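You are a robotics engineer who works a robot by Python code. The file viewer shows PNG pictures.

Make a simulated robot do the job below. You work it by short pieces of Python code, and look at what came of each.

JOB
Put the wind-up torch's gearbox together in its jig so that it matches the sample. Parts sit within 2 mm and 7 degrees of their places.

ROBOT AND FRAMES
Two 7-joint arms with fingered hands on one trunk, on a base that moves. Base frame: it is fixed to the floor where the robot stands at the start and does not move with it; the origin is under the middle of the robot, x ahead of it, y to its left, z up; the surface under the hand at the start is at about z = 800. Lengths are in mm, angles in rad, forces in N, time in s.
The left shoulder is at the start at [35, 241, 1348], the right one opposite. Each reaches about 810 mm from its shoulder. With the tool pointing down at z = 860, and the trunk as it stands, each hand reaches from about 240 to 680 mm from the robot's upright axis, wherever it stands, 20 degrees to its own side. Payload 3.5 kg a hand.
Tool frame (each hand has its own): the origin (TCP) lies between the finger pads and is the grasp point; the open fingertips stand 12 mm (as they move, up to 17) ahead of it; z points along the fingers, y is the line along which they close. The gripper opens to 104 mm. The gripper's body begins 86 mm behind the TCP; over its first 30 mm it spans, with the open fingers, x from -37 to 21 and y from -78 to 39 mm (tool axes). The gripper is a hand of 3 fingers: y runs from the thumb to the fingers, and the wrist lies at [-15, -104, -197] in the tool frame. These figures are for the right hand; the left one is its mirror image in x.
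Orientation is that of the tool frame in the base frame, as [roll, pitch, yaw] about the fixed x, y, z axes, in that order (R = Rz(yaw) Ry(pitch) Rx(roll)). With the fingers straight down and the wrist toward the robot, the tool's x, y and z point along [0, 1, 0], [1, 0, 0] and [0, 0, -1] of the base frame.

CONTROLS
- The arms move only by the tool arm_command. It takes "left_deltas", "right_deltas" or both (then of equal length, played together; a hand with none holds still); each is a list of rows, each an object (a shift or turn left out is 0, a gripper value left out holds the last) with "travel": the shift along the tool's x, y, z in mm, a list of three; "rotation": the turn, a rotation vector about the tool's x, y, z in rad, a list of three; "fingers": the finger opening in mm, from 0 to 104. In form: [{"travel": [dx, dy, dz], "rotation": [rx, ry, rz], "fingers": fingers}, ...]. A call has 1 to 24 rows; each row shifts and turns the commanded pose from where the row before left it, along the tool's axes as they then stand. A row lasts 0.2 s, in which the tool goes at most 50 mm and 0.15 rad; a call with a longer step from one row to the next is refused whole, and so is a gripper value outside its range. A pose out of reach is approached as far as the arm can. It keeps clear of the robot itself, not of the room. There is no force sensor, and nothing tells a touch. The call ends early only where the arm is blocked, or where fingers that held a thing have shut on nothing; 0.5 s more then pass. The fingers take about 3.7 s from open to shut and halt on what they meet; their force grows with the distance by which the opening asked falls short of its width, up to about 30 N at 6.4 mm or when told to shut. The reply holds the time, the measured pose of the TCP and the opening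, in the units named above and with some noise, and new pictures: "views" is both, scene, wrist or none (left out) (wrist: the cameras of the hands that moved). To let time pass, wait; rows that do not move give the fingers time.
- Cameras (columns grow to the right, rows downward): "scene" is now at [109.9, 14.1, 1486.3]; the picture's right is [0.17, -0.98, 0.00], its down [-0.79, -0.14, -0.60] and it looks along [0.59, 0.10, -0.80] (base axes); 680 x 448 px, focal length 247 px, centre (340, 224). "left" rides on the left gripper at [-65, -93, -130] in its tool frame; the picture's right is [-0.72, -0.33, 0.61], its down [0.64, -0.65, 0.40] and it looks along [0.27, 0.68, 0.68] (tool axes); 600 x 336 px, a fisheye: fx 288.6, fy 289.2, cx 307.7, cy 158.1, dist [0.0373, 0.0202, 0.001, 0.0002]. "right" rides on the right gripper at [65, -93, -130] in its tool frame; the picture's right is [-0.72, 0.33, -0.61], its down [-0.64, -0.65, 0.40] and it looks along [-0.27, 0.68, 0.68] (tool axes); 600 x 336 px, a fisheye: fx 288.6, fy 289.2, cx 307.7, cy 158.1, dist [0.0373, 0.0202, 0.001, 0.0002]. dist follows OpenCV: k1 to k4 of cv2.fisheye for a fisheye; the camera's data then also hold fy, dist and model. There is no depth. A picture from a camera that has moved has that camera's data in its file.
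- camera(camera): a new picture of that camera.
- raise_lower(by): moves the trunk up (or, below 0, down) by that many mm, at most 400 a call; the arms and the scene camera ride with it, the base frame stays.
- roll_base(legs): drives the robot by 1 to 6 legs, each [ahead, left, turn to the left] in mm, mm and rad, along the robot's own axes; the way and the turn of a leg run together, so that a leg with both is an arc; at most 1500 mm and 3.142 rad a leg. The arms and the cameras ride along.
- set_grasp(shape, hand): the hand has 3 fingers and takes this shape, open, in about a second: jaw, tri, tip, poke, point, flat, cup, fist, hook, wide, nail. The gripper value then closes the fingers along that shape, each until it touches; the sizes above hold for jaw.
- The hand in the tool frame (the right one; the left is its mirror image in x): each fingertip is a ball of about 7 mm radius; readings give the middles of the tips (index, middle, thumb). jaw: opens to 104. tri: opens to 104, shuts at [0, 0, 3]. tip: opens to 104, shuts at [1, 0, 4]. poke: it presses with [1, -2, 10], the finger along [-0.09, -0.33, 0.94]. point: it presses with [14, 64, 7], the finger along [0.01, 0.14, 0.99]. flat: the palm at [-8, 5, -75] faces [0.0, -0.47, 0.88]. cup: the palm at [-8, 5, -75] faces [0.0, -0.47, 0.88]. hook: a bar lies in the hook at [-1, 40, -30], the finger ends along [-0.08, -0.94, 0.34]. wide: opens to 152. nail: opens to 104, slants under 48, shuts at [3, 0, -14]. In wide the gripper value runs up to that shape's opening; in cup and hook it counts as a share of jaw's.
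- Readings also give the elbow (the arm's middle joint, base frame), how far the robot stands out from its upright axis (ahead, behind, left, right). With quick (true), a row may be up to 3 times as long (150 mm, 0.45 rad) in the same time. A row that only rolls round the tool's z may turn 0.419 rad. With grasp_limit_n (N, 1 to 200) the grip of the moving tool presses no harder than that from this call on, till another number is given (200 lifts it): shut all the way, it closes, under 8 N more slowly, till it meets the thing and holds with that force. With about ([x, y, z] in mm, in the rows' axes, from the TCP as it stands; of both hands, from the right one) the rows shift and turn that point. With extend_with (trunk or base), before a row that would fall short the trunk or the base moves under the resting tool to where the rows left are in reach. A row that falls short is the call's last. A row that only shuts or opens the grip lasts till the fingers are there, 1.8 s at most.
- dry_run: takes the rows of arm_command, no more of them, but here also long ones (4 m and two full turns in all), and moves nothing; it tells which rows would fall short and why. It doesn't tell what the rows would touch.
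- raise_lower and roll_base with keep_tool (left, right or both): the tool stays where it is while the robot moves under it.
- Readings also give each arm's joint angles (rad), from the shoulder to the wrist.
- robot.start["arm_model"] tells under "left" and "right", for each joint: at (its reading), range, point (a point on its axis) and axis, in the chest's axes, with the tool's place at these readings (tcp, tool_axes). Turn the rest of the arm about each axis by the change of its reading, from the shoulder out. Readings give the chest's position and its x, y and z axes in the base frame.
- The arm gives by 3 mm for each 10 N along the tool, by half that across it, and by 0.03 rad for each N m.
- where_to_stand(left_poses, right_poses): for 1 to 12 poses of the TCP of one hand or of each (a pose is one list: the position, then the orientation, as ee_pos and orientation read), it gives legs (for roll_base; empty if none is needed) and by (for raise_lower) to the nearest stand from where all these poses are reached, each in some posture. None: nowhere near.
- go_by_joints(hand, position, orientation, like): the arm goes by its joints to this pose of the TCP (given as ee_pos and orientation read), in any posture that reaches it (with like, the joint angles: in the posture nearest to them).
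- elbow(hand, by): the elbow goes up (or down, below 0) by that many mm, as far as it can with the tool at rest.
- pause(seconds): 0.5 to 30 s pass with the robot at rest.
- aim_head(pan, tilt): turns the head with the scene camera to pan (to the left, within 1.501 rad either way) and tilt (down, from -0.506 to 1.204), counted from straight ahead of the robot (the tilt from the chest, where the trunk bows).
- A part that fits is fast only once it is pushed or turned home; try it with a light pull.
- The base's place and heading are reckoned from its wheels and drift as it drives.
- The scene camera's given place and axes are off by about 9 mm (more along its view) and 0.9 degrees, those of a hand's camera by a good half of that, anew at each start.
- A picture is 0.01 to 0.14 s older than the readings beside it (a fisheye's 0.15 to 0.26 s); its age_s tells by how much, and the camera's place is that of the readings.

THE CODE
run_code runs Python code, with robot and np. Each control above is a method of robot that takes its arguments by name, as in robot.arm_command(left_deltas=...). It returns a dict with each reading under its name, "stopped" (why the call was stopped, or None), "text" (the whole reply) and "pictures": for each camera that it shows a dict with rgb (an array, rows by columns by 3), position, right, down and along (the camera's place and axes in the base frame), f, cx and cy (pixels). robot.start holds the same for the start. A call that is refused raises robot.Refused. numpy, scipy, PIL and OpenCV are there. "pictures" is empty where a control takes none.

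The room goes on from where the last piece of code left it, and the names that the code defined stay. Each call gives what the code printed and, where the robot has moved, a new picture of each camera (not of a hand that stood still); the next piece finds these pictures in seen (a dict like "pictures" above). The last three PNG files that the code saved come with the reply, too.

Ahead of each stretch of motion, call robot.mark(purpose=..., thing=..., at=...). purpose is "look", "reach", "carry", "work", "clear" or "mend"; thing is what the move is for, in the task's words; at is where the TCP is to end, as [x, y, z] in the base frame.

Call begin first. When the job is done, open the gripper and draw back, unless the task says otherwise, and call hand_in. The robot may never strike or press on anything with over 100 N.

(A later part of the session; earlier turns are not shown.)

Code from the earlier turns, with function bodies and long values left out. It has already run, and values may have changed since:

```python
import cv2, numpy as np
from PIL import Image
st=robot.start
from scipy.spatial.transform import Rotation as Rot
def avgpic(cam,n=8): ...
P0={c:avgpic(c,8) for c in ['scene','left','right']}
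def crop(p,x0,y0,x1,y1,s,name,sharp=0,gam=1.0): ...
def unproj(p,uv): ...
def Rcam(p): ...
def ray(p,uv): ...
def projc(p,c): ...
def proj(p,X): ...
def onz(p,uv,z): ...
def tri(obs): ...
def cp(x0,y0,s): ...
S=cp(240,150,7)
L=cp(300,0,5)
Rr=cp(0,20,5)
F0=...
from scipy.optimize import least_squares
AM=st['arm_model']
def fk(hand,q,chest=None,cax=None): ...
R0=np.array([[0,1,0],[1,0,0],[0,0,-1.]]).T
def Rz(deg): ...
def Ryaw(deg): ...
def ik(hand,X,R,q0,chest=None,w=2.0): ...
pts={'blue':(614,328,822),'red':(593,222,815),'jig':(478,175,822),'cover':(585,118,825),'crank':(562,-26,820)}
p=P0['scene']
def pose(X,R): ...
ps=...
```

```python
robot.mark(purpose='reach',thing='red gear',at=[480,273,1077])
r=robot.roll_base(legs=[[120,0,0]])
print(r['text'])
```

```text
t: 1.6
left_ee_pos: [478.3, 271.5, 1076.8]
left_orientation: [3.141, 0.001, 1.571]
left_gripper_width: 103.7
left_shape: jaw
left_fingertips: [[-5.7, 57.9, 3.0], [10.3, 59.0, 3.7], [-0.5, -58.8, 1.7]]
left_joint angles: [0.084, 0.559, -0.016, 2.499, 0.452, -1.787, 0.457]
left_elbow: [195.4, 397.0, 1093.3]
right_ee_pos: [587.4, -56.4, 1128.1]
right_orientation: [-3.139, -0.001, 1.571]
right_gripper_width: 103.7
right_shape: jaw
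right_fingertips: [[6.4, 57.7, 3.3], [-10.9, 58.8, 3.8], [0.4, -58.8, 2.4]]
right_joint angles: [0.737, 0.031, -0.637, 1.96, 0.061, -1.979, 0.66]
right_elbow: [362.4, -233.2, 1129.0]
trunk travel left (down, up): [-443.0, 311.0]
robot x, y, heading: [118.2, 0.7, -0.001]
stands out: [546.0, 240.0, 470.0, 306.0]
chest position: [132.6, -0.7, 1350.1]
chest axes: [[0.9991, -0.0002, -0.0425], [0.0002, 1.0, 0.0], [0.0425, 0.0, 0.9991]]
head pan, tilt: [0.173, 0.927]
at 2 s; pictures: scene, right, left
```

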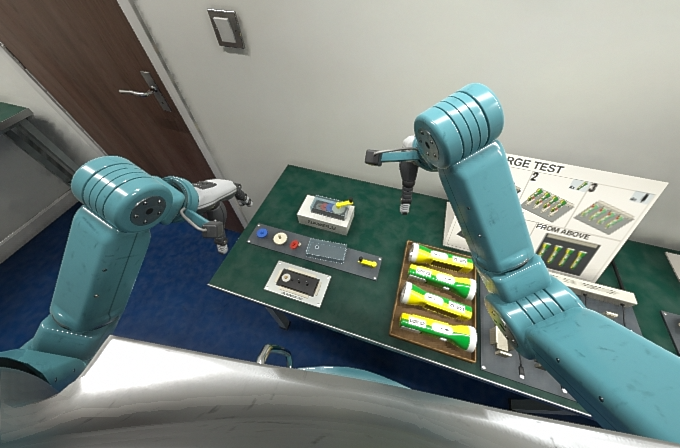

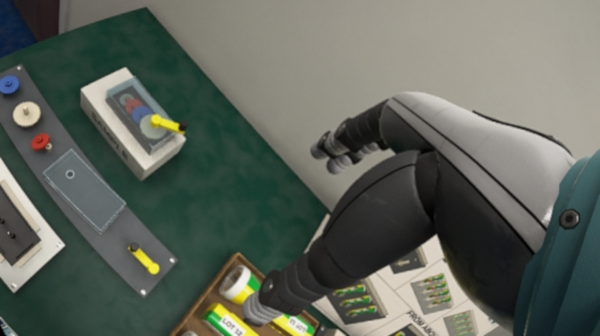

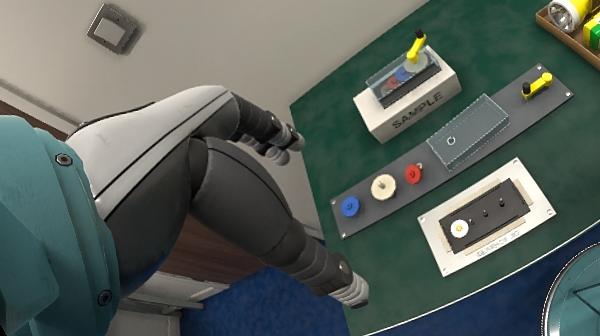

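```python
LOG=[]
def Rof(r,h='left'): return Rot.from_euler('xyz',r[h+'_orientation']).as_matrix()
class C: pass
C.X={'left':np.array(r['left_ee_pos']),'right':np.array(r['right_ee_pos'])}
C.R={'left':Rof(r),'right':Rof(r,'right')}
C.last=r
V={}
def snap(name,cam='left',n=6):
    q=avgpic(cam,n); q.pop('all'); q['r']={k:v for k,v in C.last.items() if k!='pictures'}; q['cam']=cam
    if cam!='scene': q['cmdX']=C.X[cam].copy(); q['cmdR']=C.R[cam].copy()
    V[name]=q; return q
snap('L1');snap('R1','right');snap('S1','scene',2)
V['L0']=P0['left'];V['R0']=P0['right'];V['S0']=P0['scene']
def rows_from(poses,h='left',fingers=None):
    X,R=C.X[h].copy(),C.R[h].copy(); rows=[]
    for i,(Xn,Rn) in enumerate(poses):
        row={'travel':[float(a) for a in R.T@(Xn-X)],'rotation':[float(a) for a in Rot.from_matrix(R.T@Rn).as_rotvec()]}
        if fingers is not None:
            f=fingers[i] if hasattr(fingers,'__len__') else fingers
            if f is not None: row['fingers']=float(f)
        rows.append(row); X,R=Xn,Rn
    return rows
def line(X1,R1=None,h='left',step=35,rstep=0.11,n=None,X0=None,Ra=None,ease=True):
    X0=C.X[h] if X0 is None else np.array(X0,float); Ra=C.R[h] if Ra is None else Ra; X1=np.array(X1,float); R1=Ra if R1 is None else R1
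    rv=Rot.from_matrix(R1@Ra.T).as_rotvec()
    if n is None: n=max(1,int(np.ceil(max(np.linalg.norm(X1-X0)/step,np.linalg.norm(rv)/rstep))))
    out=[]
    for i in range(1,n+1):
        s=i/n
        if ease: s=0.5*s+0.5*(3*s*s-2*s**3)
        out.append((X0+(X1-X0)*s,Rot.from_rotvec(rv*s).as_matrix()@Ra))
    return out
def show(r,h='left'):
    e=Rot.from_matrix(Rof(r,h)@C.R[h].T).as_rotvec()
    print('t',r['t'],'stop',r['stopped'],'pos',r[h+'_ee_pos'],'cmd',C.X[h],'d',np.array(r[h+'_ee_pos'])-C.X[h],'rot err deg',np.degrees(e),'w',r[h+'_gripper_width'],'tips',r[h+'_fingertips'],'q',r[h+'_joint angles'])
def go(poses,h='left',fingers=None,**kw):
    rows=rows_from(poses,h,fingers)
    r=robot.arm_command(**{h+'_deltas':rows},**kw)
    C.X[h],C.R[h]=poses[-1][0].copy(),poses[-1][1].copy(); C.last=r
    LOG.append({k:v for k,v in r.items() if k!='pictures'})
    show(r,h)
    if r['stopped']: print(r['text'])
    return r
robot.mark(purpose='reach',thing='red gear',at=[515,245,935])
r=go(line([515,245,935],R0),fingers=70)
print(r['text'])
snap('L2');
crop(V['L2'],270,0,600,336,3.5,'a.png',0.5);
```

```text
t 3.0 stop None pos [513.3, 247.6, 936.1] cmd [515. 245. 935.] d [-1.7  2.6  1.1] rot err deg [-0.06  0.09  0.01] w 70.9 tips [[-6.1, 41.5, 4.1], [10.0, 42.4, 4.1], [0.1, -43.2, 2.9]] q [-0.045, 0.436, -0.218, 2.11, 0.169, -1.295, 0.412]
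t: 3.0
left_ee_pos: [513.3, 247.6, 936.1]
left_orientation: [-3.14, 0.001, 1.571]
left_gripper_width: 70.9
left_shape: jaw
left_fingertips: [[-6.1, 41.5, 4.1], [10.0, 42.4, 4.1], [0.1, -43.2, 2.9]]
left_joint angles: [-0.045, 0.436, -0.218, 2.11, 0.169, -1.295, 0.412]
left_elbow: [156.3, 361.7, 1070.4]
right_ee_pos: [586.9, -56.5, 1128.5]
right_orientation: [-3.141, -0.001, 1.571]
right_gripper_width: 103.7
right_shape: jaw
right_fingertips: [[6.4, 57.7, 3.3], [-10.9, 58.8, 3.8], [0.4, -58.8, 2.4]]
right_joint angles: [0.737, 0.031, -0.637, 1.96, 0.061, -1.979, 0.66]
right_elbow: [362.4, -233.2, 1129.0]
left joints allow a turn about the tool's z of: [4.014, -1.047]
trunk travel left (down, up): [-443.0, 311.0]
robot x, y, heading: [118.6, 0.7, -0.001]
stands out: [545.0, 240.0, 430.0, 306.0]
chest position: [131.7, -1.2, 1348.7]
chest axes: [[0.9991, -0.0002, -0.0416], [0.0002, 1.0, 0.0], [0.0416, 0.0, 0.9991]]
head pan, tilt: [0.173, 0.927]
at 3 s; pictures: scene, left, a.png
```

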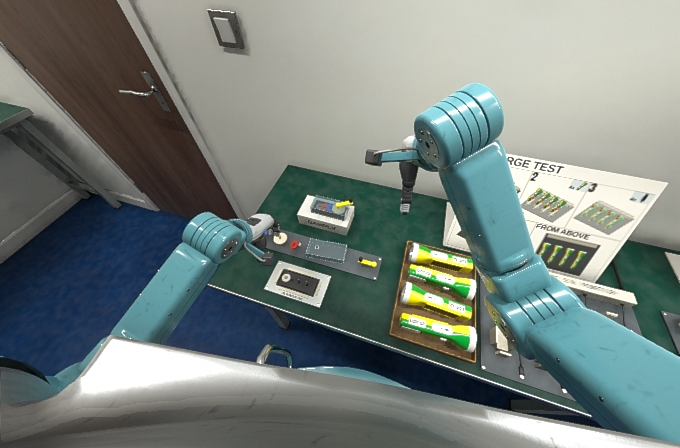

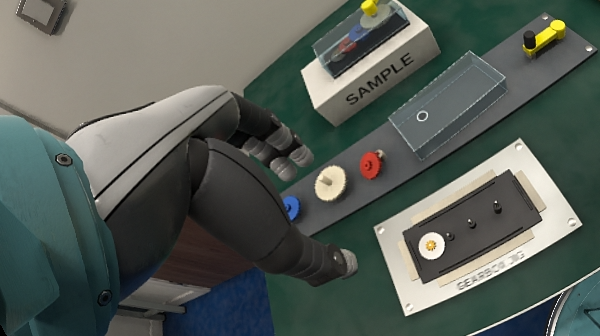

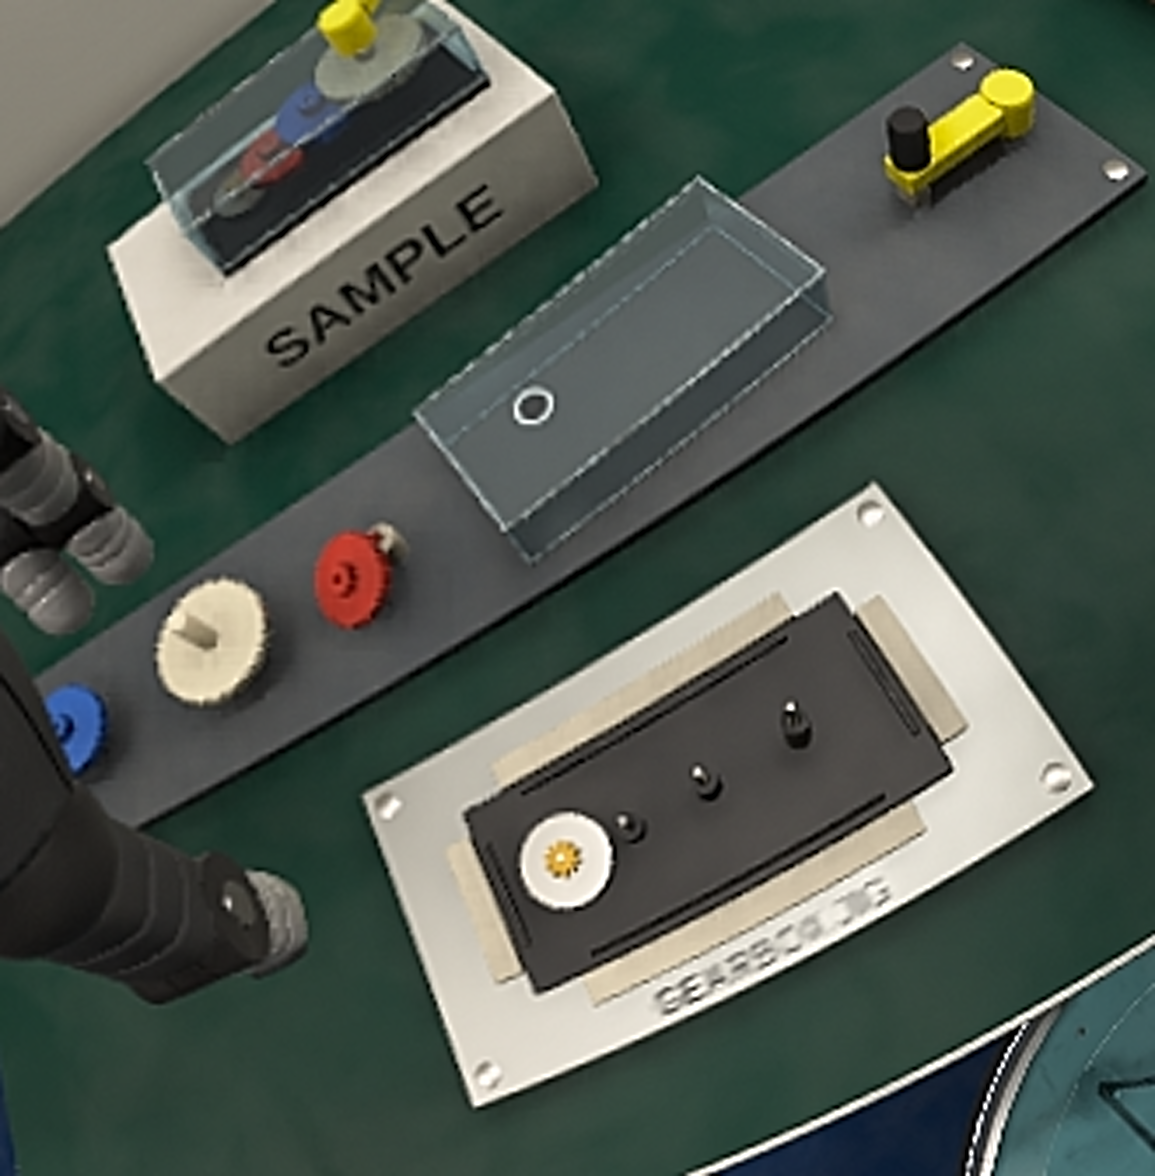

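```python
p=V['L2']
crop(p,305,140,395,210,13,'a.png',0.7)
crop(p,400,165,550,290,8,'b.png',0.7,0.7)
crop(p,515,10,585,65,14,'c.png',0.7)
R=Rof(r); print(R.T@(p['position']-r['left_ee_pos']), R.T@Rcam(p))
for i in range(4):
    rr=robot.pause(seconds=0.5); print(rr['left_ee_pos'],rr['left_orientation'],rr['left_joint angles'],rr['chest position'],rr['chest axes'][0],rr['robot x, y, heading'],rr['right_ee_pos'])
    pp=robot.camera(camera='left')['pictures']['left']; print('   cam',pp['position'],pp['along'],pp['right'])
```

```text
[ -64.11  -92.82 -129.09] [[-0.72  0.64  0.27]
 [-0.33 -0.65  0.68]
 [ 0.61  0.4   0.68]]
[513.2, 247.9, 936.3] [3.141, 0.001, 1.571] [-0.047, 0.438, -0.216, 2.11, 0.171, -1.293, 0.412] [131.7, -1.2, 1348.7] [0.9991, -0.0002, -0.0417] [118.6, 0.7, -0.001] [586.9, -56.5, 1128.5]
   cam [ 420.5  184.  1065.5] [ 0.68  0.27 -0.68] [-0.33 -0.72 -0.61]
[513.2, 247.9, 936.3] [3.141, 0.001, 1.571] [-0.047, 0.438, -0.216, 2.11, 0.171, -1.293, 0.412] [131.7, -1.2, 1348.7] [0.9991, -0.0002, -0.0417] [118.6, 0.7, -0.001] [586.9, -56.5, 1128.5]
   cam [ 420.5  184.  1065.6] [ 0.68  0.27 -0.68] [-0.33 -0.72 -0.61]
[513.2, 247.9, 936.4] [3.141, 0.001, 1.571] [-0.047, 0.438, -0.216, 2.11, 0.171, -1.293, 0.412] [131.8, -1.2, 1348.7] [0.9991, -0.0002, -0.0417] [118.6, 0.7, -0.001] [586.9, -56.5, 1128.5]
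   cam [ 420.5  184.  1065.6] [ 0.68  0.27 -0.68] [-0.33 -0.72 -0.61]
[513.2, 247.9, 936.4] [3.141, 0.001, 1.571] [-0.047, 0.438, -0.216, 2.11, 0.171, -1.293, 0.412] [131.8, -1.2, 1348.7] [0.9991, -0.0002, -0.0417] [118.6, 0.7, -0.001] [586.9, -56.5, 1128.5]
   cam [ 420.5  184.  1065.6] [ 0.68  0.27 -0.68] [-0.33 -0.72 -0.61]
at 5 s; pictures: scene, a.png, b.png, c.png
```

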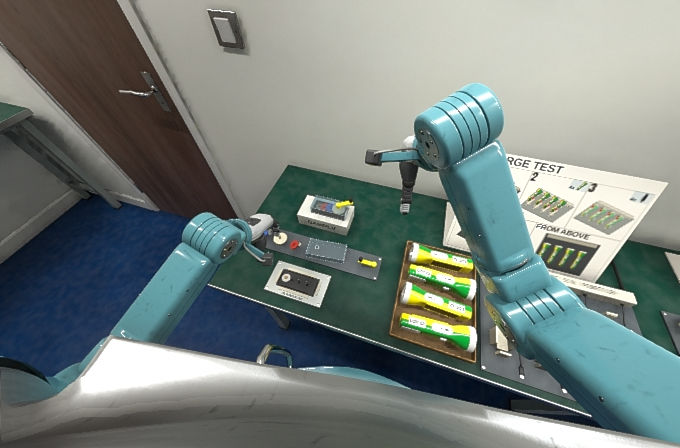

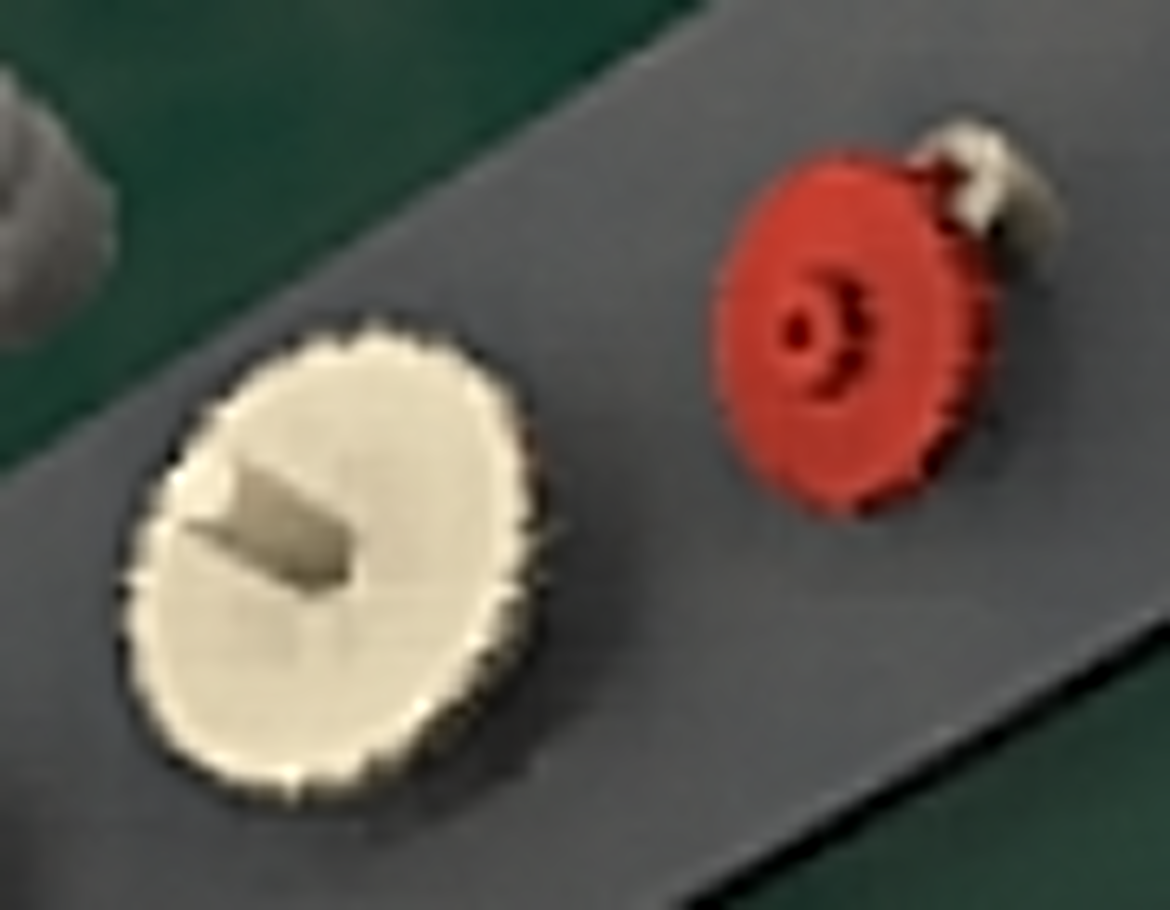

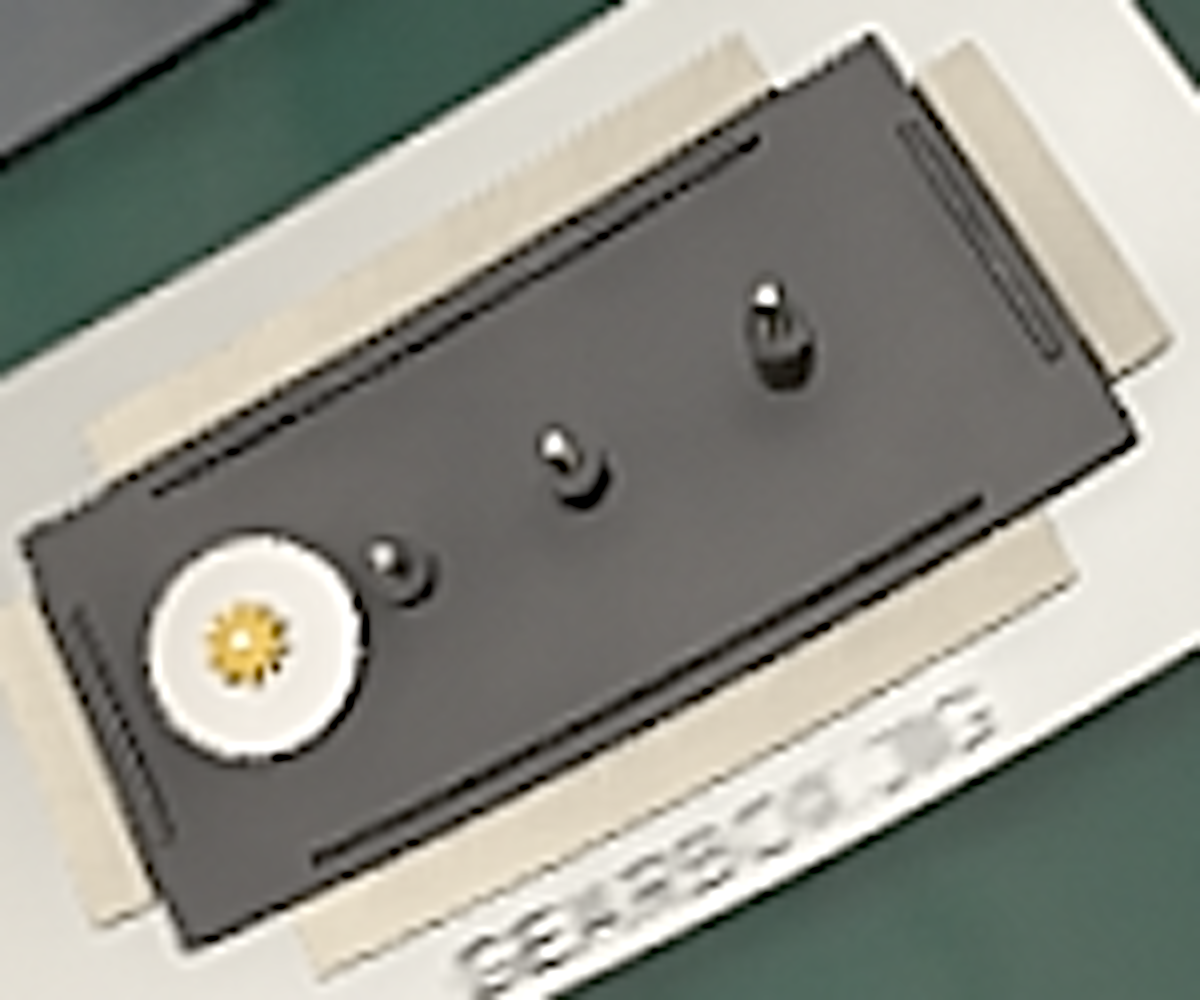

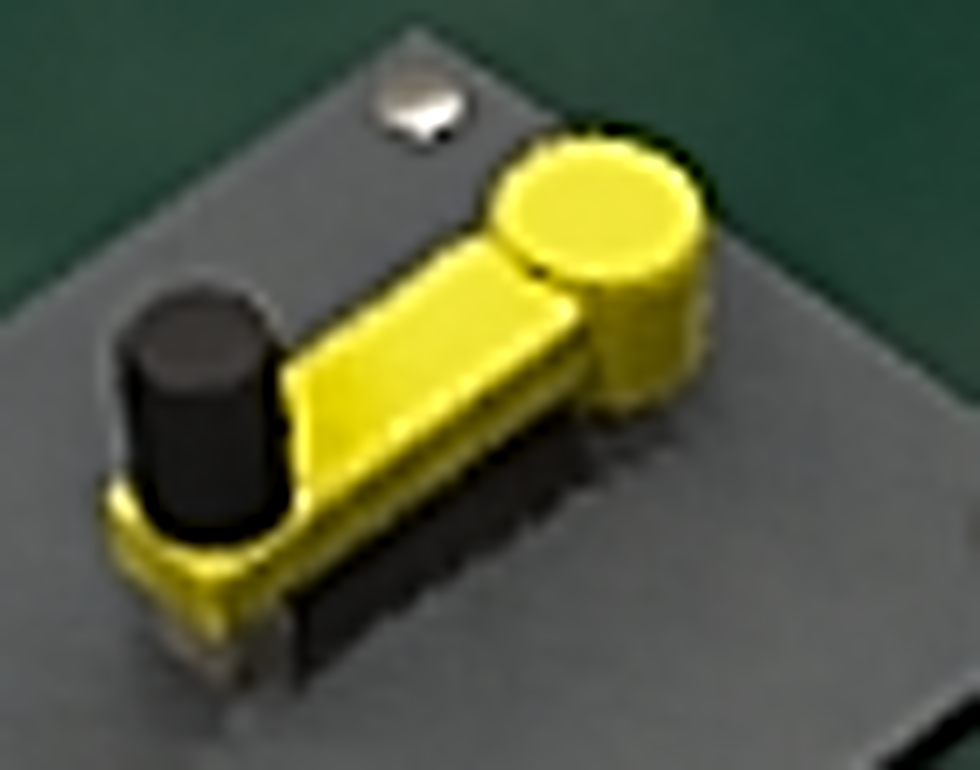

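```python
crop(V['L1'],320,20,590,290,4.4,'a.png',0.5)
crop(V['R1'],0,50,200,305,4.6,'b.png',0.8)
print(V['L1']['position'],V['R1']['position'],V['L2']['position'])
```

```text
[ 384.6  209.2 1205.3] [ 493.5    7.7 1258.8] [ 420.7  183.6 1065.4]
at 5 s; pictures: a.png, b.png
```

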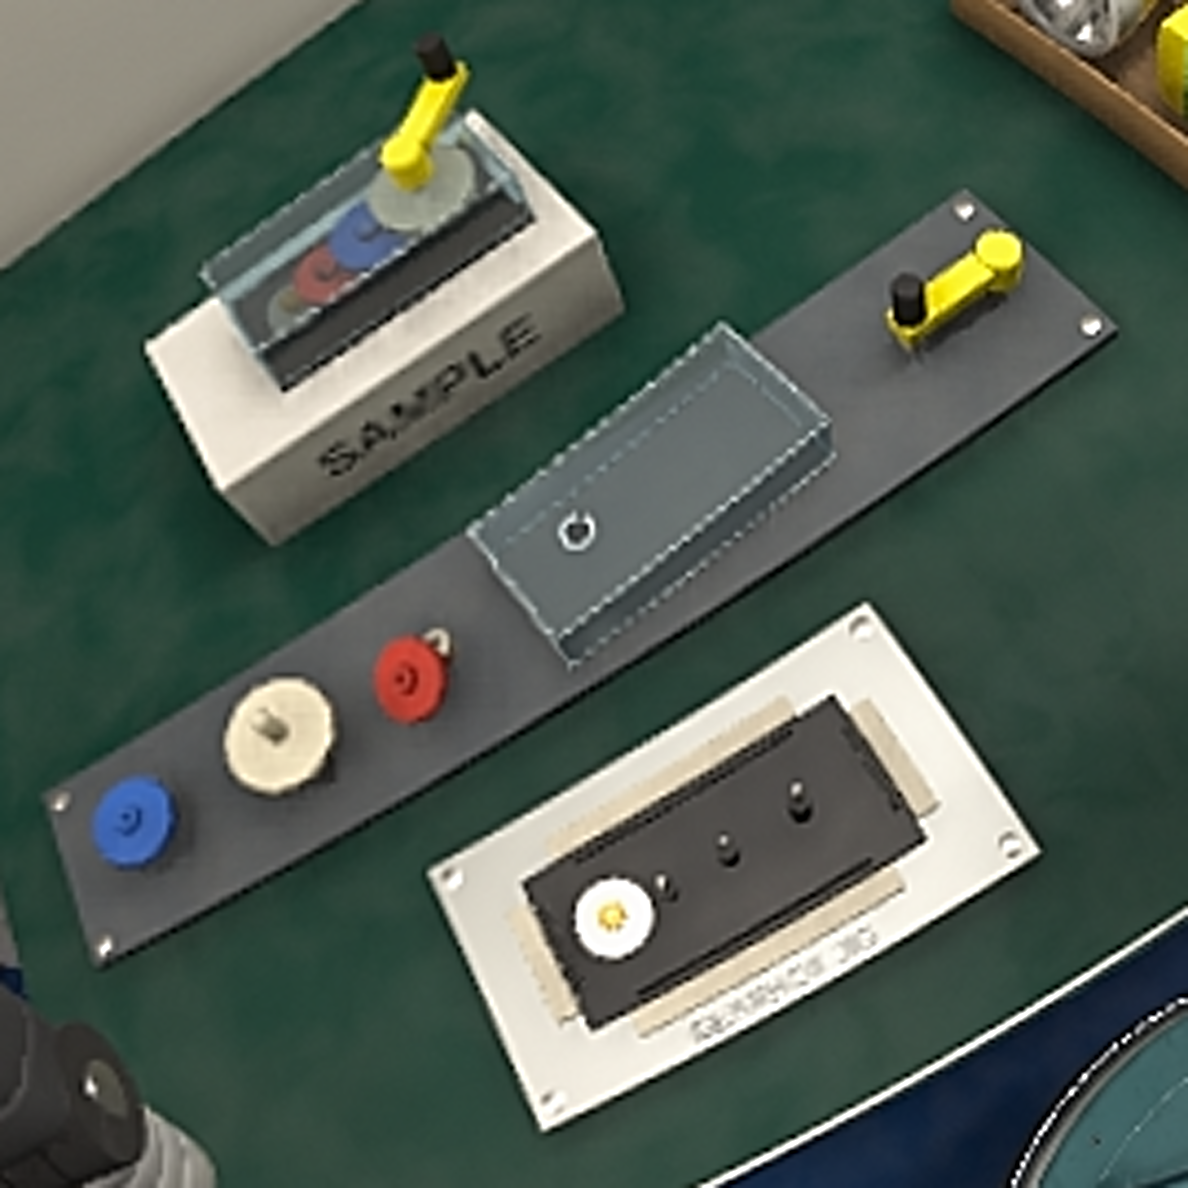

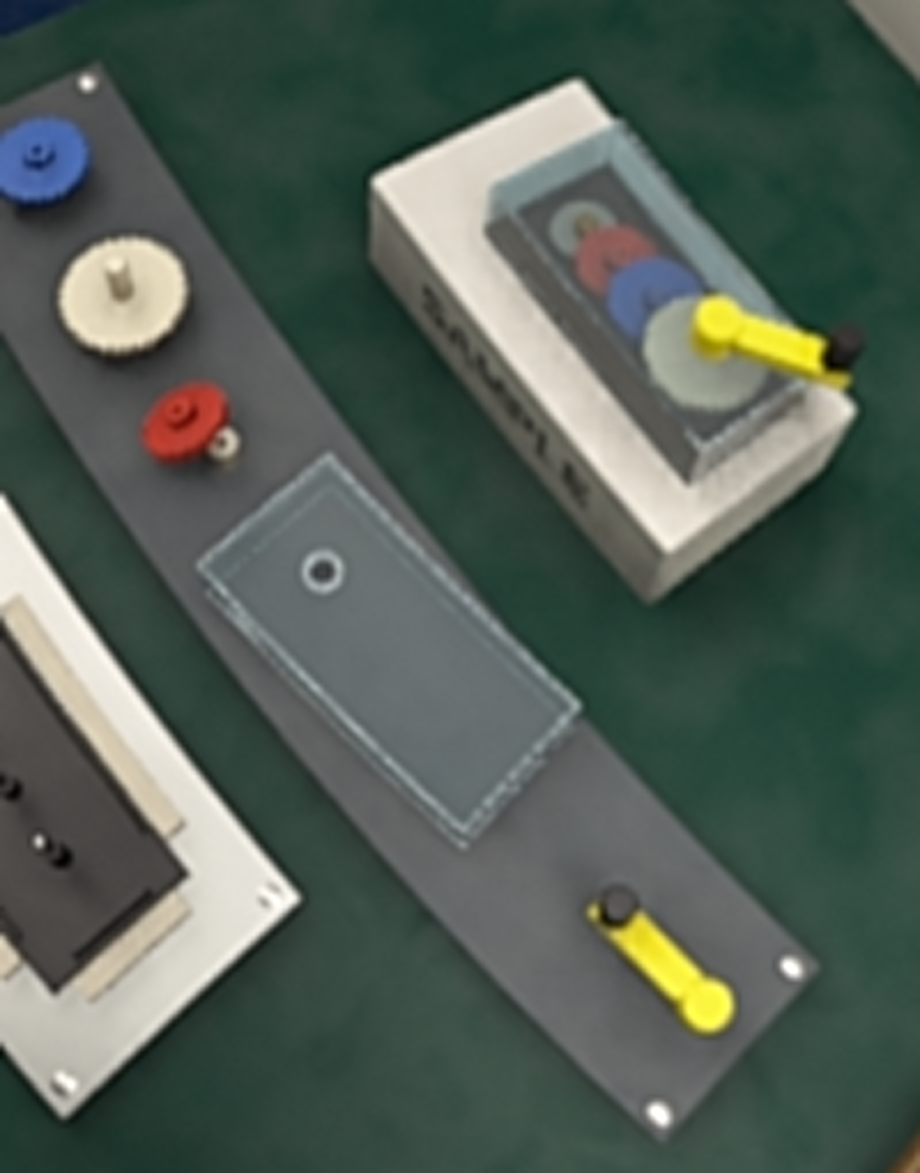

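```python
OBS={}  # view -> {pt:uv}
def add(view,conv,d):
    for k,uv in d.items(): OBS.setdefault(view,{})[k]=conv(*uv)
for k,v in F0.items():
    for n,uv in zip(['S0','L0','R0'],v): OBS.setdefault(n,{})[k]=uv
add('L0',L,dict(bFL=(147,357),bNL=(211,480),bFR=(464,119),bNR=(567,219)))
add('R0',Rr,dict(bFL=(846,100),bNL=(660,175),bFR=(1115,407),bNR=(947,519)))
add('L1',cp(320,20,4.4),dict(blue=(128,818),creamtop=(260,715),red=(402,680),redpeg=(436,642),hole=(577,531),hub=(998,248),knob=(907,283),dyn=(611,915),sFL=(60,802),sNL=(104,948),sFR=(964,209),sNR=(1091,325),jFL=(428,874),jNL=(542,1132),jFR=(866,602),jNR=(1042,852),hFL=(523,883),hNL=(593,1031),hFR=(834,695),hNR=(928,836),pin3top=(797,788),pin2top=(725,839),pin1top=(663,881),cFL=(470,531),cNL=(556,641),cFR=(724,322),cNR=(830,420),samphub=(401,154),sampknob=(430,42),bFL=(146,345),bNL=(221,490),bFR=(472,109),bNR=(595,229)))
add('R1',cp(0,50,4.6),dict(blue=(39,151),creamtop=(117,264),red=(179,409),redpeg=(224,441),hole=(323,571),hub=(709,1006),knob=(619,902),sFL=(87,82),sFR=(792,967),sNR=(659,1113),jFR=(301,899),jNR=(64,1119),hFR=(188,875),hNR=(56,993),pin3top=(41,843),cFL=(331,455),cNL=(197,567),cFR=(581,706),cNR=(467,832),samphub=(717,317),sampknob=(846,342),bFL=(579,78),bNL=(371,182),bFR=(856,408),bNR=(669,555)))
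add('L2',cp(270,0,3.5),dict(hole=(533,406),sNR=(1116,170),jFL=(362,797),jNL=(475,1107),jFR=(874,481),jNR=(1094,786),cFL=(414,412),cNL=(505,530),cFR=(700,177),cNR=(826,270),samphub=(339,17),bFL=(108,248),bNL=(158,381),bNR=(555,86)))
add('L2',cp(305,140,13),dict(creamtop=(207,491),red=(797,329),redpeg=(957,172)))
add('L2',cp(400,165,8),dict(dyn=(245,643),hFL=(20,540),hNL=(189,953),hFR=(872,32),hNR=(1140,441),pin3top=(766,294),pin2top=(555,444),pin1top=(384,556)))
add('L2',cp(515,10,14),dict(hub=(598,207),knob=(198,340),sFR=(421,100)))
MOUNT={'left':np.zeros(6),'right':np.zeros(6),'scene':np.zeros(6)}
DV={}; PRE=np.zeros(3)
for n,c in [('L0','left'),('R0','right'),('S0','scene')]: V[n]['cam']=c
TCPC={'left':None}
def rod(v): return cv2.Rodrigues(np.asarray(v,float))[0]
def orth(R):
    u,s,vt=np.linalg.svd(R); return u@vt
def corrected(p,m,dv=None,pre=None):
    if 'Rn' not in p: p['Rn']=orth(Rcam(p))
    R=p['Rn']; o=np.array(p['position'],float)
    if dv is not None:
        piv=o+R@np.array([0,30,170.]) if p['cam']!='scene' else o
        D=rod(dv[3:]); o=piv+dv[:3]+D@(o-piv); R=D@R
    o=o+R@m[:3]; R=R@rod(m[3:])
    if pre is not None:
        D=rod([0,0,pre[2]]); o=D@o+[pre[0],pre[1],0]; R=D@R
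    q={k:p[k] for k in ('f','fy','cx','cy','dist','model','rgb','rgbf','cam') if k in p}
    q.update(position=o,right=R[:,0],down=R[:,1],along=R[:,2]); return q
def cv(n): return corrected(V[n],MOUNT[V[n]['cam']],DV.get(n),PRE if n in('L0','R0','S0') else None)
PT={}
def pointBA():
    global PRE
    names=sorted({k for v in OBS.values() for k in v}); views=list(OBS)
    for k in names:
        if k not in PT: PT[k]=tri([(V[n],OBS[n][k]) for n in views if k in OBS[n]])[0]
    x0=np.r_[np.concatenate([MOUNT[c] for c in MOUNT]),PRE,np.concatenate([DV.get(n,np.zeros(6)) for n in views]),np.concatenate([PT[k] for k in names])]
    def unpack(x):
        global PRE
        for i,c in enumerate(MOUNT): MOUNT[c]=x[6*i:6*i+6]
        PRE=x[18:21]
        for i,n in enumerate(views): DV[n]=x[21+6*i:27+6*i]
        o=21+6*len(views)
        for i,k in enumerate(names): PT[k]=x[o+3*i:o+3*i+3]
    def f(x):
        unpack(x); res=[]
        for n in views:
            ks=list(OBS[n]); res.append(((proj(cv(n),np.array([PT[k] for k in ks]))-np.array([OBS[n][k] for k in ks]))/0.3).ravel())
            res.append(DV[n]/np.array([.7]*3+[.0015]*3))
        for c in MOUNT: res.append(MOUNT[c]/(np.array([3]*3+[.006]*3)*(2 if c=='scene' else 1)))
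        res.append(PRE/[3,3,.005])
        for g in 'sjhcb':
            z=np.array([PT[g+e][2] for e in('FL','NL','FR','NR')]); res.append((z-z.mean())/.1)
        return np.concatenate(res)
    s=least_squares(f,x0,x_scale='jac',loss='soft_l1'); unpack(s.x); print('rms',np.sqrt(np.mean(s.fun**2)))
pointBA()
for c in MOUNT: print(c,MOUNT[c][:3],np.degrees(MOUNT[c][3:]))
print(PRE)
for n in DV: print(n,DV[n][:3],np.degrees(DV[n][3:]))
for k in PT: print(k,PT[k])
```

```text
rms 0.7503478334943893
left [ 0.22  0.31 -5.12] [-0.18 -0.12  0.13]
right [ 0.37 -2.71  1.47] [ 0.03 -0.11  0.15]
scene [-0.18  8.    6.91] [-0.89  0.23  0.89]
[ 2.24  0.21 -0.  ]
S0 [-0.02 -0.   -0.09] [ 0.    0.01 -0.01]
L0 [-0.47  0.78 -0.17] [-0.    0.07  0.04]
R0 [ 0.72 -0.74  1.06] [ 0.01  0.   -0.07]
L1 [ 0.05 -0.57  0.39] [-0.03 -0.05 -0.05]
R1 [-0.45  0.87 -1.02] [0.   0.   0.06]
L2 [ 0.24 -0.12 -0.09] [ 0.05 -0.    0.01]
bFL [781.11 219.07 849.05]
bFR [754.79  54.24 849.06]
bNL [692.95 232.39 849.06]
bNR [666.9   67.35 849.08]
blue [624.96 335.44 821.81]
cFL [622.18 174.15 829.13]
cFR [615.64  59.03 829.16]
cNL [568.11 177.42 829.15]
cNR [561.81  61.85 829.13]
creamtop [614.47 271.46 835.68]
dyn [490.   217.05 817.47]
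hFL [519.11 233.75 808.4 ]
hFR [501.21 120.92 808.4 ]
hNL [466.76 242.05 808.39]
hNR [449.31 129.02 808.38]
hole [593.27 147.83 830.15]
hub [566.39 -27.51 823.38]
jFL [543.73 257.55 804.79]
jFR [517.87  91.46 804.8 ]
jNL [450.73 271.92 804.78]
jNR [424.3  106.11 804.79]
knob [572.22  12.62 839.12]
pin1top [486.1  198.71 825.36]
pin2top [482.92 177.49 830.06]
pin3top [479.71 152.62 834.61]
red [600.73 225.24 817.9 ]
redpeg [604.68 207.44 815.82]
sFL [661.36 362.89 805.3 ]
sFR [596.11 -44.74 805.3 ]
sNL [596.16 373.49 805.3 ]
sNR [531.54 -34.48 805.29]
samphub [718.7  101.77 891.22]
sampknob [734.09  65.11 906.72]
at 5 s; pictures: none, as the robot has not moved
```

```python
from scipy import ndimage as ndi
def score(p,col):
    im=p.get('rgbf',p['rgb']).astype(np.float32); r_,g_,b_=im[...,0],im[...,1],im[...,2]
    if col=='red': return r_-np.maximum(g_,b_)
    if col=='blue': return b_-r_
    if col=='cream': return r_-b_
    if col=='yellow': return (r_+g_)/2-b_
    return im.mean(2)
def samp(im,uv): return ndi.map_coordinates(im,[uv[...,1],uv[...,0]],order=1,mode='nearest')
def contour(p,col,X,Rmm,n=72,thr=None):
    s=score(p,col); c=proj(p,X); rp=Rmm*p['f']/np.linalg.norm(X-p['position'])
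    out=[]; t=np.arange(0.25*rp,1.6*rp+2,0.1)
    for a in np.arange(n)*2*np.pi/n:
        d=np.array([np.cos(a),np.sin(a)]); v=samp(s,c+t[:,None]*d)
        lo=thr or {'red':25,'blue':30,'cream':12,'yellow':50}[col]
        idx=np.where(v>lo)[0]
        if len(idx)==0 or idx[-1]>=len(t)-2: continue
        i=idx[-1]; ins=v[max(0,i-15)]; outv=v[min(len(t)-1,i+20)]; h=(ins+outv)/2
        j=np.where(v[:i+10]>h)[0]
        if len(j)==0: continue
        uv=c+t[j[-1]]*d+0.05*d
        if 1<uv[0]<598 and 1<uv[1]<334: out.append(uv)
    return np.array(out)
def rays(p,uvs): return np.array([unproj(p,uv) for uv in uvs])@Rcam(p).T
def nrm(a,b): n=np.array([a,b,1.]); return n/np.linalg.norm(n)
def sil_res(o,D,c,n,R,t):
    # c = centre of top face; returns radial miss in mm
    A=o+D*(((c-o)@n)/(D@n))[:,None]-c
    c2=c-n*t; B=o+D*(((c2-o)@n)/(D@n))[:,None]-c2
    E=B-A; s=np.clip(-(A*E).sum(1)/np.maximum((E*E).sum(1),1e-9),0,1)
    return np.linalg.norm(A+s[:,None]*E,axis=1)-R
def fitgear(col,views,X,R,t=4,flat=False,tsig=1.0):
    data=[]
    for n in views:
        p=cv(n); uv=contour(p,col,X,R); data.append((p['position'],rays(p,uv),300/np.linalg.norm(X-p['position'])/0.35))
    def f(x): return np.r_[np.concatenate([sil_res(o,D,x[:3],nrm(x[3],x[4]),x[5],x[6])*w for o,D,w in data]),x[3:5]*(1e4 if flat else 0),(x[6]-t)/tsig]
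    s=least_squares(f,np.r_[X,0,0,R,t],loss='cauchy',x_scale='jac')
    x=s.x; print(col,'c',x[:3],'n',nrm(x[3],x[4]),'tilt',np.degrees(np.arctan(np.hypot(x[3],x[4]))),'az',np.degrees(np.arctan2(x[4],x[3])),'R,t',x[5:],'mad',np.median(np.abs(s.fun)))
    return x
xr=fitgear('red',['L0','L1','L2','R0','R1'],np.array([601,223.5,814]),15)
xb=fitgear('blue',['L0','L1','R0','R1'],np.array([625,335.4,817]),17)
xc=fitgear('cream',['L0','L1','L2','R0','R1'],np.array([614.5,271.4,817]),20)
```

```text
red c [600.69 223.24 815.17] n [-0.07  0.33  0.94] tilt 19.89000898818683 az 102.03175090725686 R,t [15.37  1.95] mad 0.5794480194186049
blue c [624.52 335.01 820.32] n [ 0.   -0.01  1.  ] tilt 0.7675584377507464 az -77.6055316122089 R,t [17.61  2.78] mad 0.4821340976310453
cream c [614.41 271.59 819.72] n [ 0.01 -0.01  1.  ] tilt 0.7964988515574 az -25.249637485539104 R,t [21.9   2.61] mad 0.48367029983468723
at 5 s; pictures: none, as the robot has not moved
```

```python
def Rtilt(n,yaw):
    n=np.array(n,float); n/=np.linalg.norm(n); ax=np.cross([0,0,1],n); s=np.linalg.norm(ax)
    return (rod(ax/s*np.arcsin(s)) if s>1e-9 else np.eye(3))@Ryaw(yaw)
n_=np.array([-0.08,0.35,0.933])
tgt=np.array([600.7,221,813])+n_*42-np.array([-1.5,2.8,1])
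robot.mark(purpose='reach',thing='red gear',at=tgt.tolist())
r=go(line(tgt,Rtilt(n_,0),step=28),fingers=46)
snap('L3');
crop(V['L3'],270,0,600,336,3.5,'a.png',0.5);
c=proj(cv('L3'),[601,223,815]).astype(int); print(c)
crop(V['L3'],c[0]-90,c[1]-70,c[0]+40,c[1]+60,9,'b.png',0.5);
```

```text
t 6.7 stop None pos [598.7, 235.6, 851.4] cmd [598.84 232.9  851.19] d [-0.14  2.7   0.21] rot err deg [-0.08 -0.11  0.19] w 44.7 tips [[-5.8, 29.0, 3.3], [11.4, 29.4, 3.8], [0.4, -30.2, 2.9]] q [0.134, 0.398, -0.223, 1.47, 0.654, -0.71, 0.171]
[343 227]
at 7 s; pictures: scene, left, a.png, b.png
```

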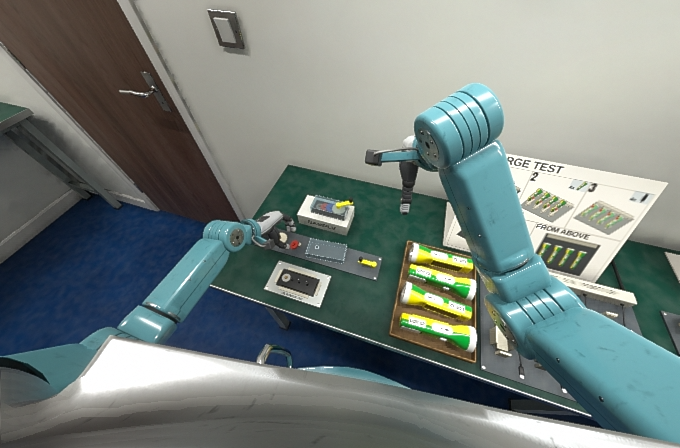

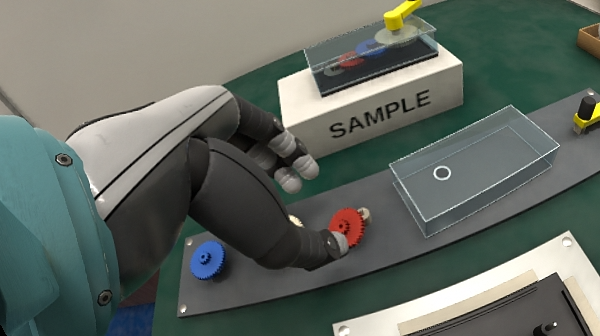

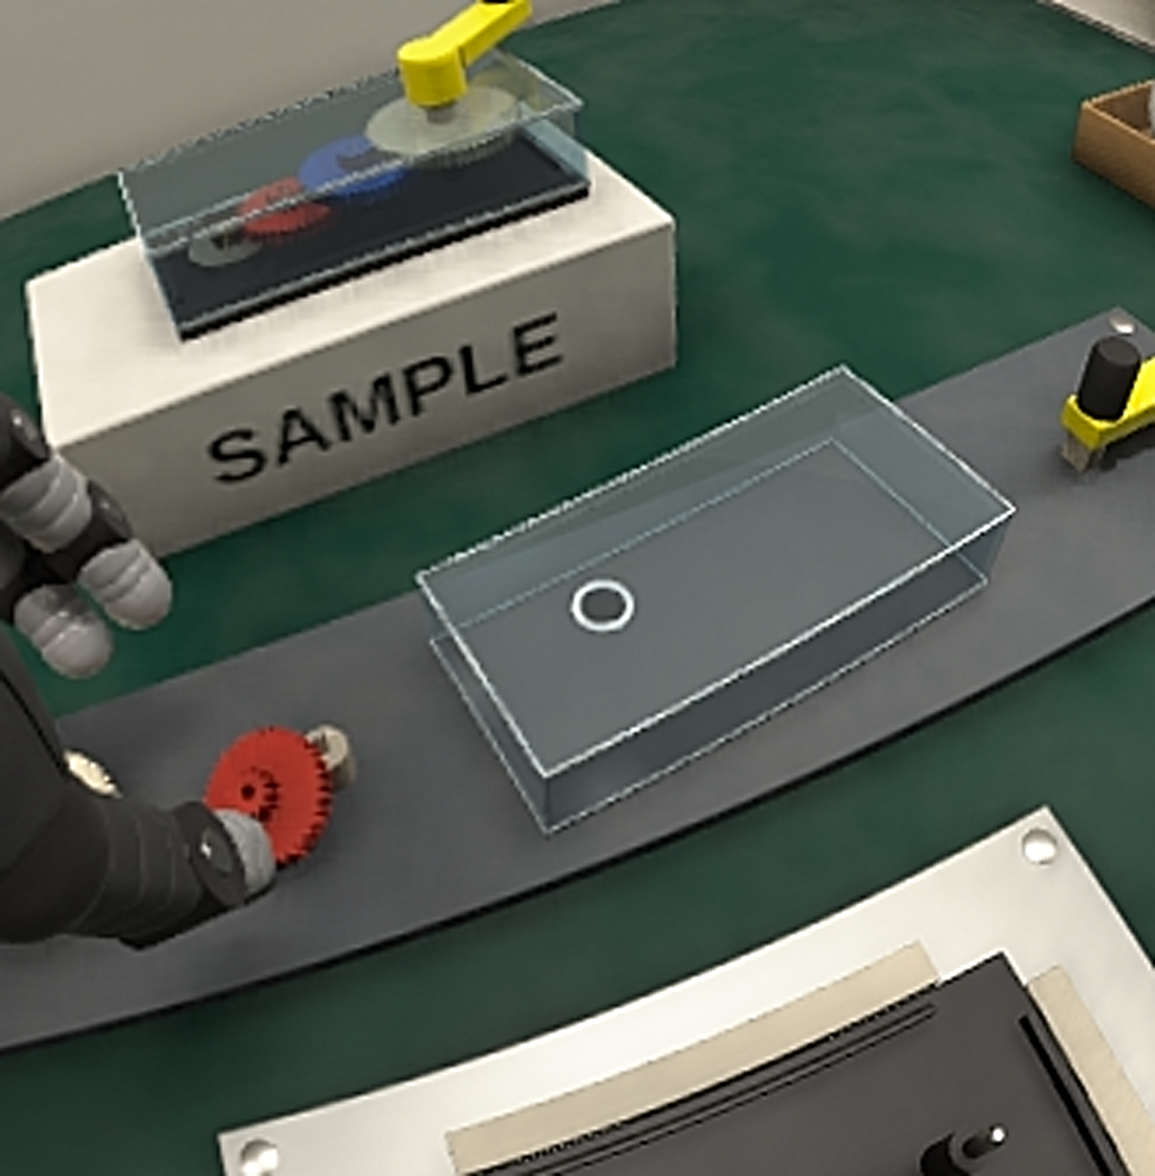

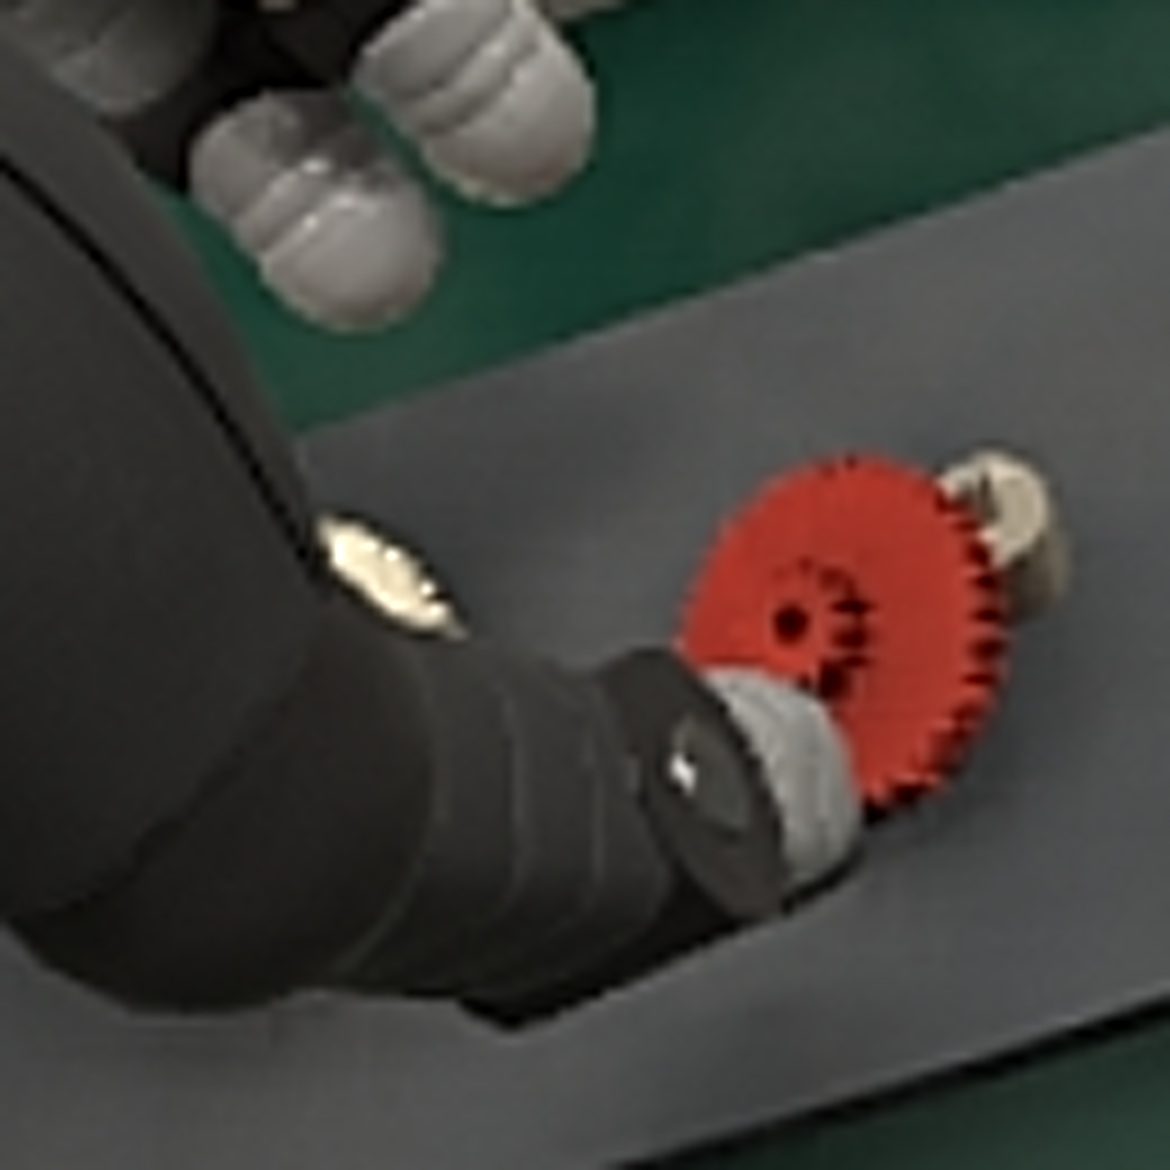

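```python
add('L3',cp(270,0,3.5),dict(hole=(602,605),jFL=(218,1136),jFR=(1047,806),cFL=(418,576),cNL=(546,777),cFR=(844,367),cNR=(1014,509),samphub=(425,50),bFL=(27,283),bNL=(45,450),bNR=(675,220),hFR=(1004,951),pin3top=(997,1135),knob=(1115,350),sFR=(1122,325)))
add('L3',cp(343-90,227-70,9),dict(red=(790,622),redpeg=(992,505)))
pointBA()
for c in MOUNT: print(c,MOUNT[c][:3],np.degrees(MOUNT[c][3:]))
for n in DV: print(n,DV[n][:3],np.degrees(DV[n][3:]))
def rectinit(g):
    P=np.array([PT[g+e] for e in('FL','NL','FR','NR')]); c=P.mean(0); d=(P[0]+P[1]-P[2]-P[3])/4; w=(P[0]+P[2]-P[1]-P[3])/4
    return np.array([c[0],c[1],c[2],np.arctan2(-d[0],d[1]),np.linalg.norm(w),np.linalg.norm(d)])
for g in 'jhsbc': x=rectinit(g); print(g,x,np.degrees(x[3]))
for k in PT:
    if len(k)!=3 or k in('red','hub','dyn'): print(k,PT[k])
def overlay(p,curves,box,s,name,gam=1.0,sharp=0.3):
    im=crop(p,*box,s,None,sharp,gam).copy()
    for cu in curves:
        X,col=cu[:2]; uv=proj(p,np.atleast_2d(X)) if np.shape(X)[-1]==3 else np.atleast_2d(X)
        q=(uv-[box[0],box[1]]+.5)*s-.5
        if len(cu)>2 or len(q)==1:
            for a in q: cv2.circle(im,(int(round(a[0])),int(round(a[1]))),2,col,-1)
        else: cv2.polylines(im,[np.round(q*16).astype(np.int32)],False,col,1,cv2.LINE_AA,4)
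    if name: Image.fromarray(im).save(name)
    return im
def circ(c,R,n=(0,0,1),m=48):
    n=np.array(n,float);n/=np.linalg.norm(n); a=np.cross(n,[0,1,0.01]);a/=np.linalg.norm(a);b=np.cross(n,a); t=np.linspace(0,2*np.pi,m+1)
    return np.array(c)+R*(np.cos(t)[:,None]*a+np.sin(t)[:,None]*b)
p=cv('L3'); rr=V['L3']['r']; T=np.array(rr['left_ee_pos'])+np.array(rr['left_fingertips'])@Rof(rr).T
overlay(p,[(circ(t,7,t-p['position']),(255,255,0)) for t in T],(250,130,380,270),8,'a.png');
for n in ['L1','L2','L3']:
    rr=V[n]['r']; R=Rof(rr); print(R.T@(V[n]['position']-rr['left_ee_pos']), np.degrees(Rot.from_matrix(R.T@V[n]['Rn']).as_rotvec()))
```

```text
rms 0.8056536306131811
left [-0.37 -0.03 -6.63] [-0.25 -0.02  0.09]
right [ 1.1 -3.1  0.4] [-0.03 -0.19  0.05]
scene [-0.4   7.02  5.95] [-0.97  0.24  0.82]
S0 [-0.02  0.   -0.08] [ 0.    0.01 -0.01]
L0 [-0.38  0.72 -0.17] [0.   0.06 0.05]
R0 [ 0.61 -0.73  1.34] [ 0.01  0.   -0.07]
L1 [ 0.17 -0.69  0.24] [-0.03 -0.07 -0.03]
R1 [-0.4   0.82 -0.9 ] [0.   0.01 0.07]
L2 [ 0.12 -0.33  0.01] [ 0.05 -0.01  0.02]
L3 [-0.04  0.27 -0.06] [-0.01  0.01 -0.04]
j [482.75 180.98 807.13  -0.16  47.04  83.76] -8.94926857940537
h [482.72 180.67 810.82  -0.15  26.31  57.  ] -8.798066845188515
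s [594.64 163.58 807.47  -0.16  32.78 205.91] -8.94942808994244
b [722.46 142.98 850.38  -0.16  44.43  83.4 ] -8.9668551536253
c [590.47 117.63 831.07  -0.05  26.86  57.56] -3.075023620783746
blue [623.13 334.5  823.66]
creamtop [612.79 270.7  837.52]
dyn [488.63 216.28 819.6 ]
hole [591.89 147.38 831.83]
hub [565.15 -27.71 825.52]
knob [571.4   12.29 840.85]
pin1top [484.82 198.   827.34]
pin2top [481.64 176.82 832.16]
pin3top [478.45 152.13 836.35]
red [599.41 224.76 820.08]
redpeg [602.74 206.62 817.93]
samphub [716.73 101.66 893.53]
sampknob [732.61  64.98 908.28]
[ -62.41  -93.64 -128.49] [ -38.93  -47.74 -134.33]
[ -64.11  -92.82 -129.09] [ -38.92  -47.86 -134.3 ]
[ -64.88  -93.41 -129.37] [ -38.68  -47.97 -134.37]
at 7 s; pictures: a.png
```

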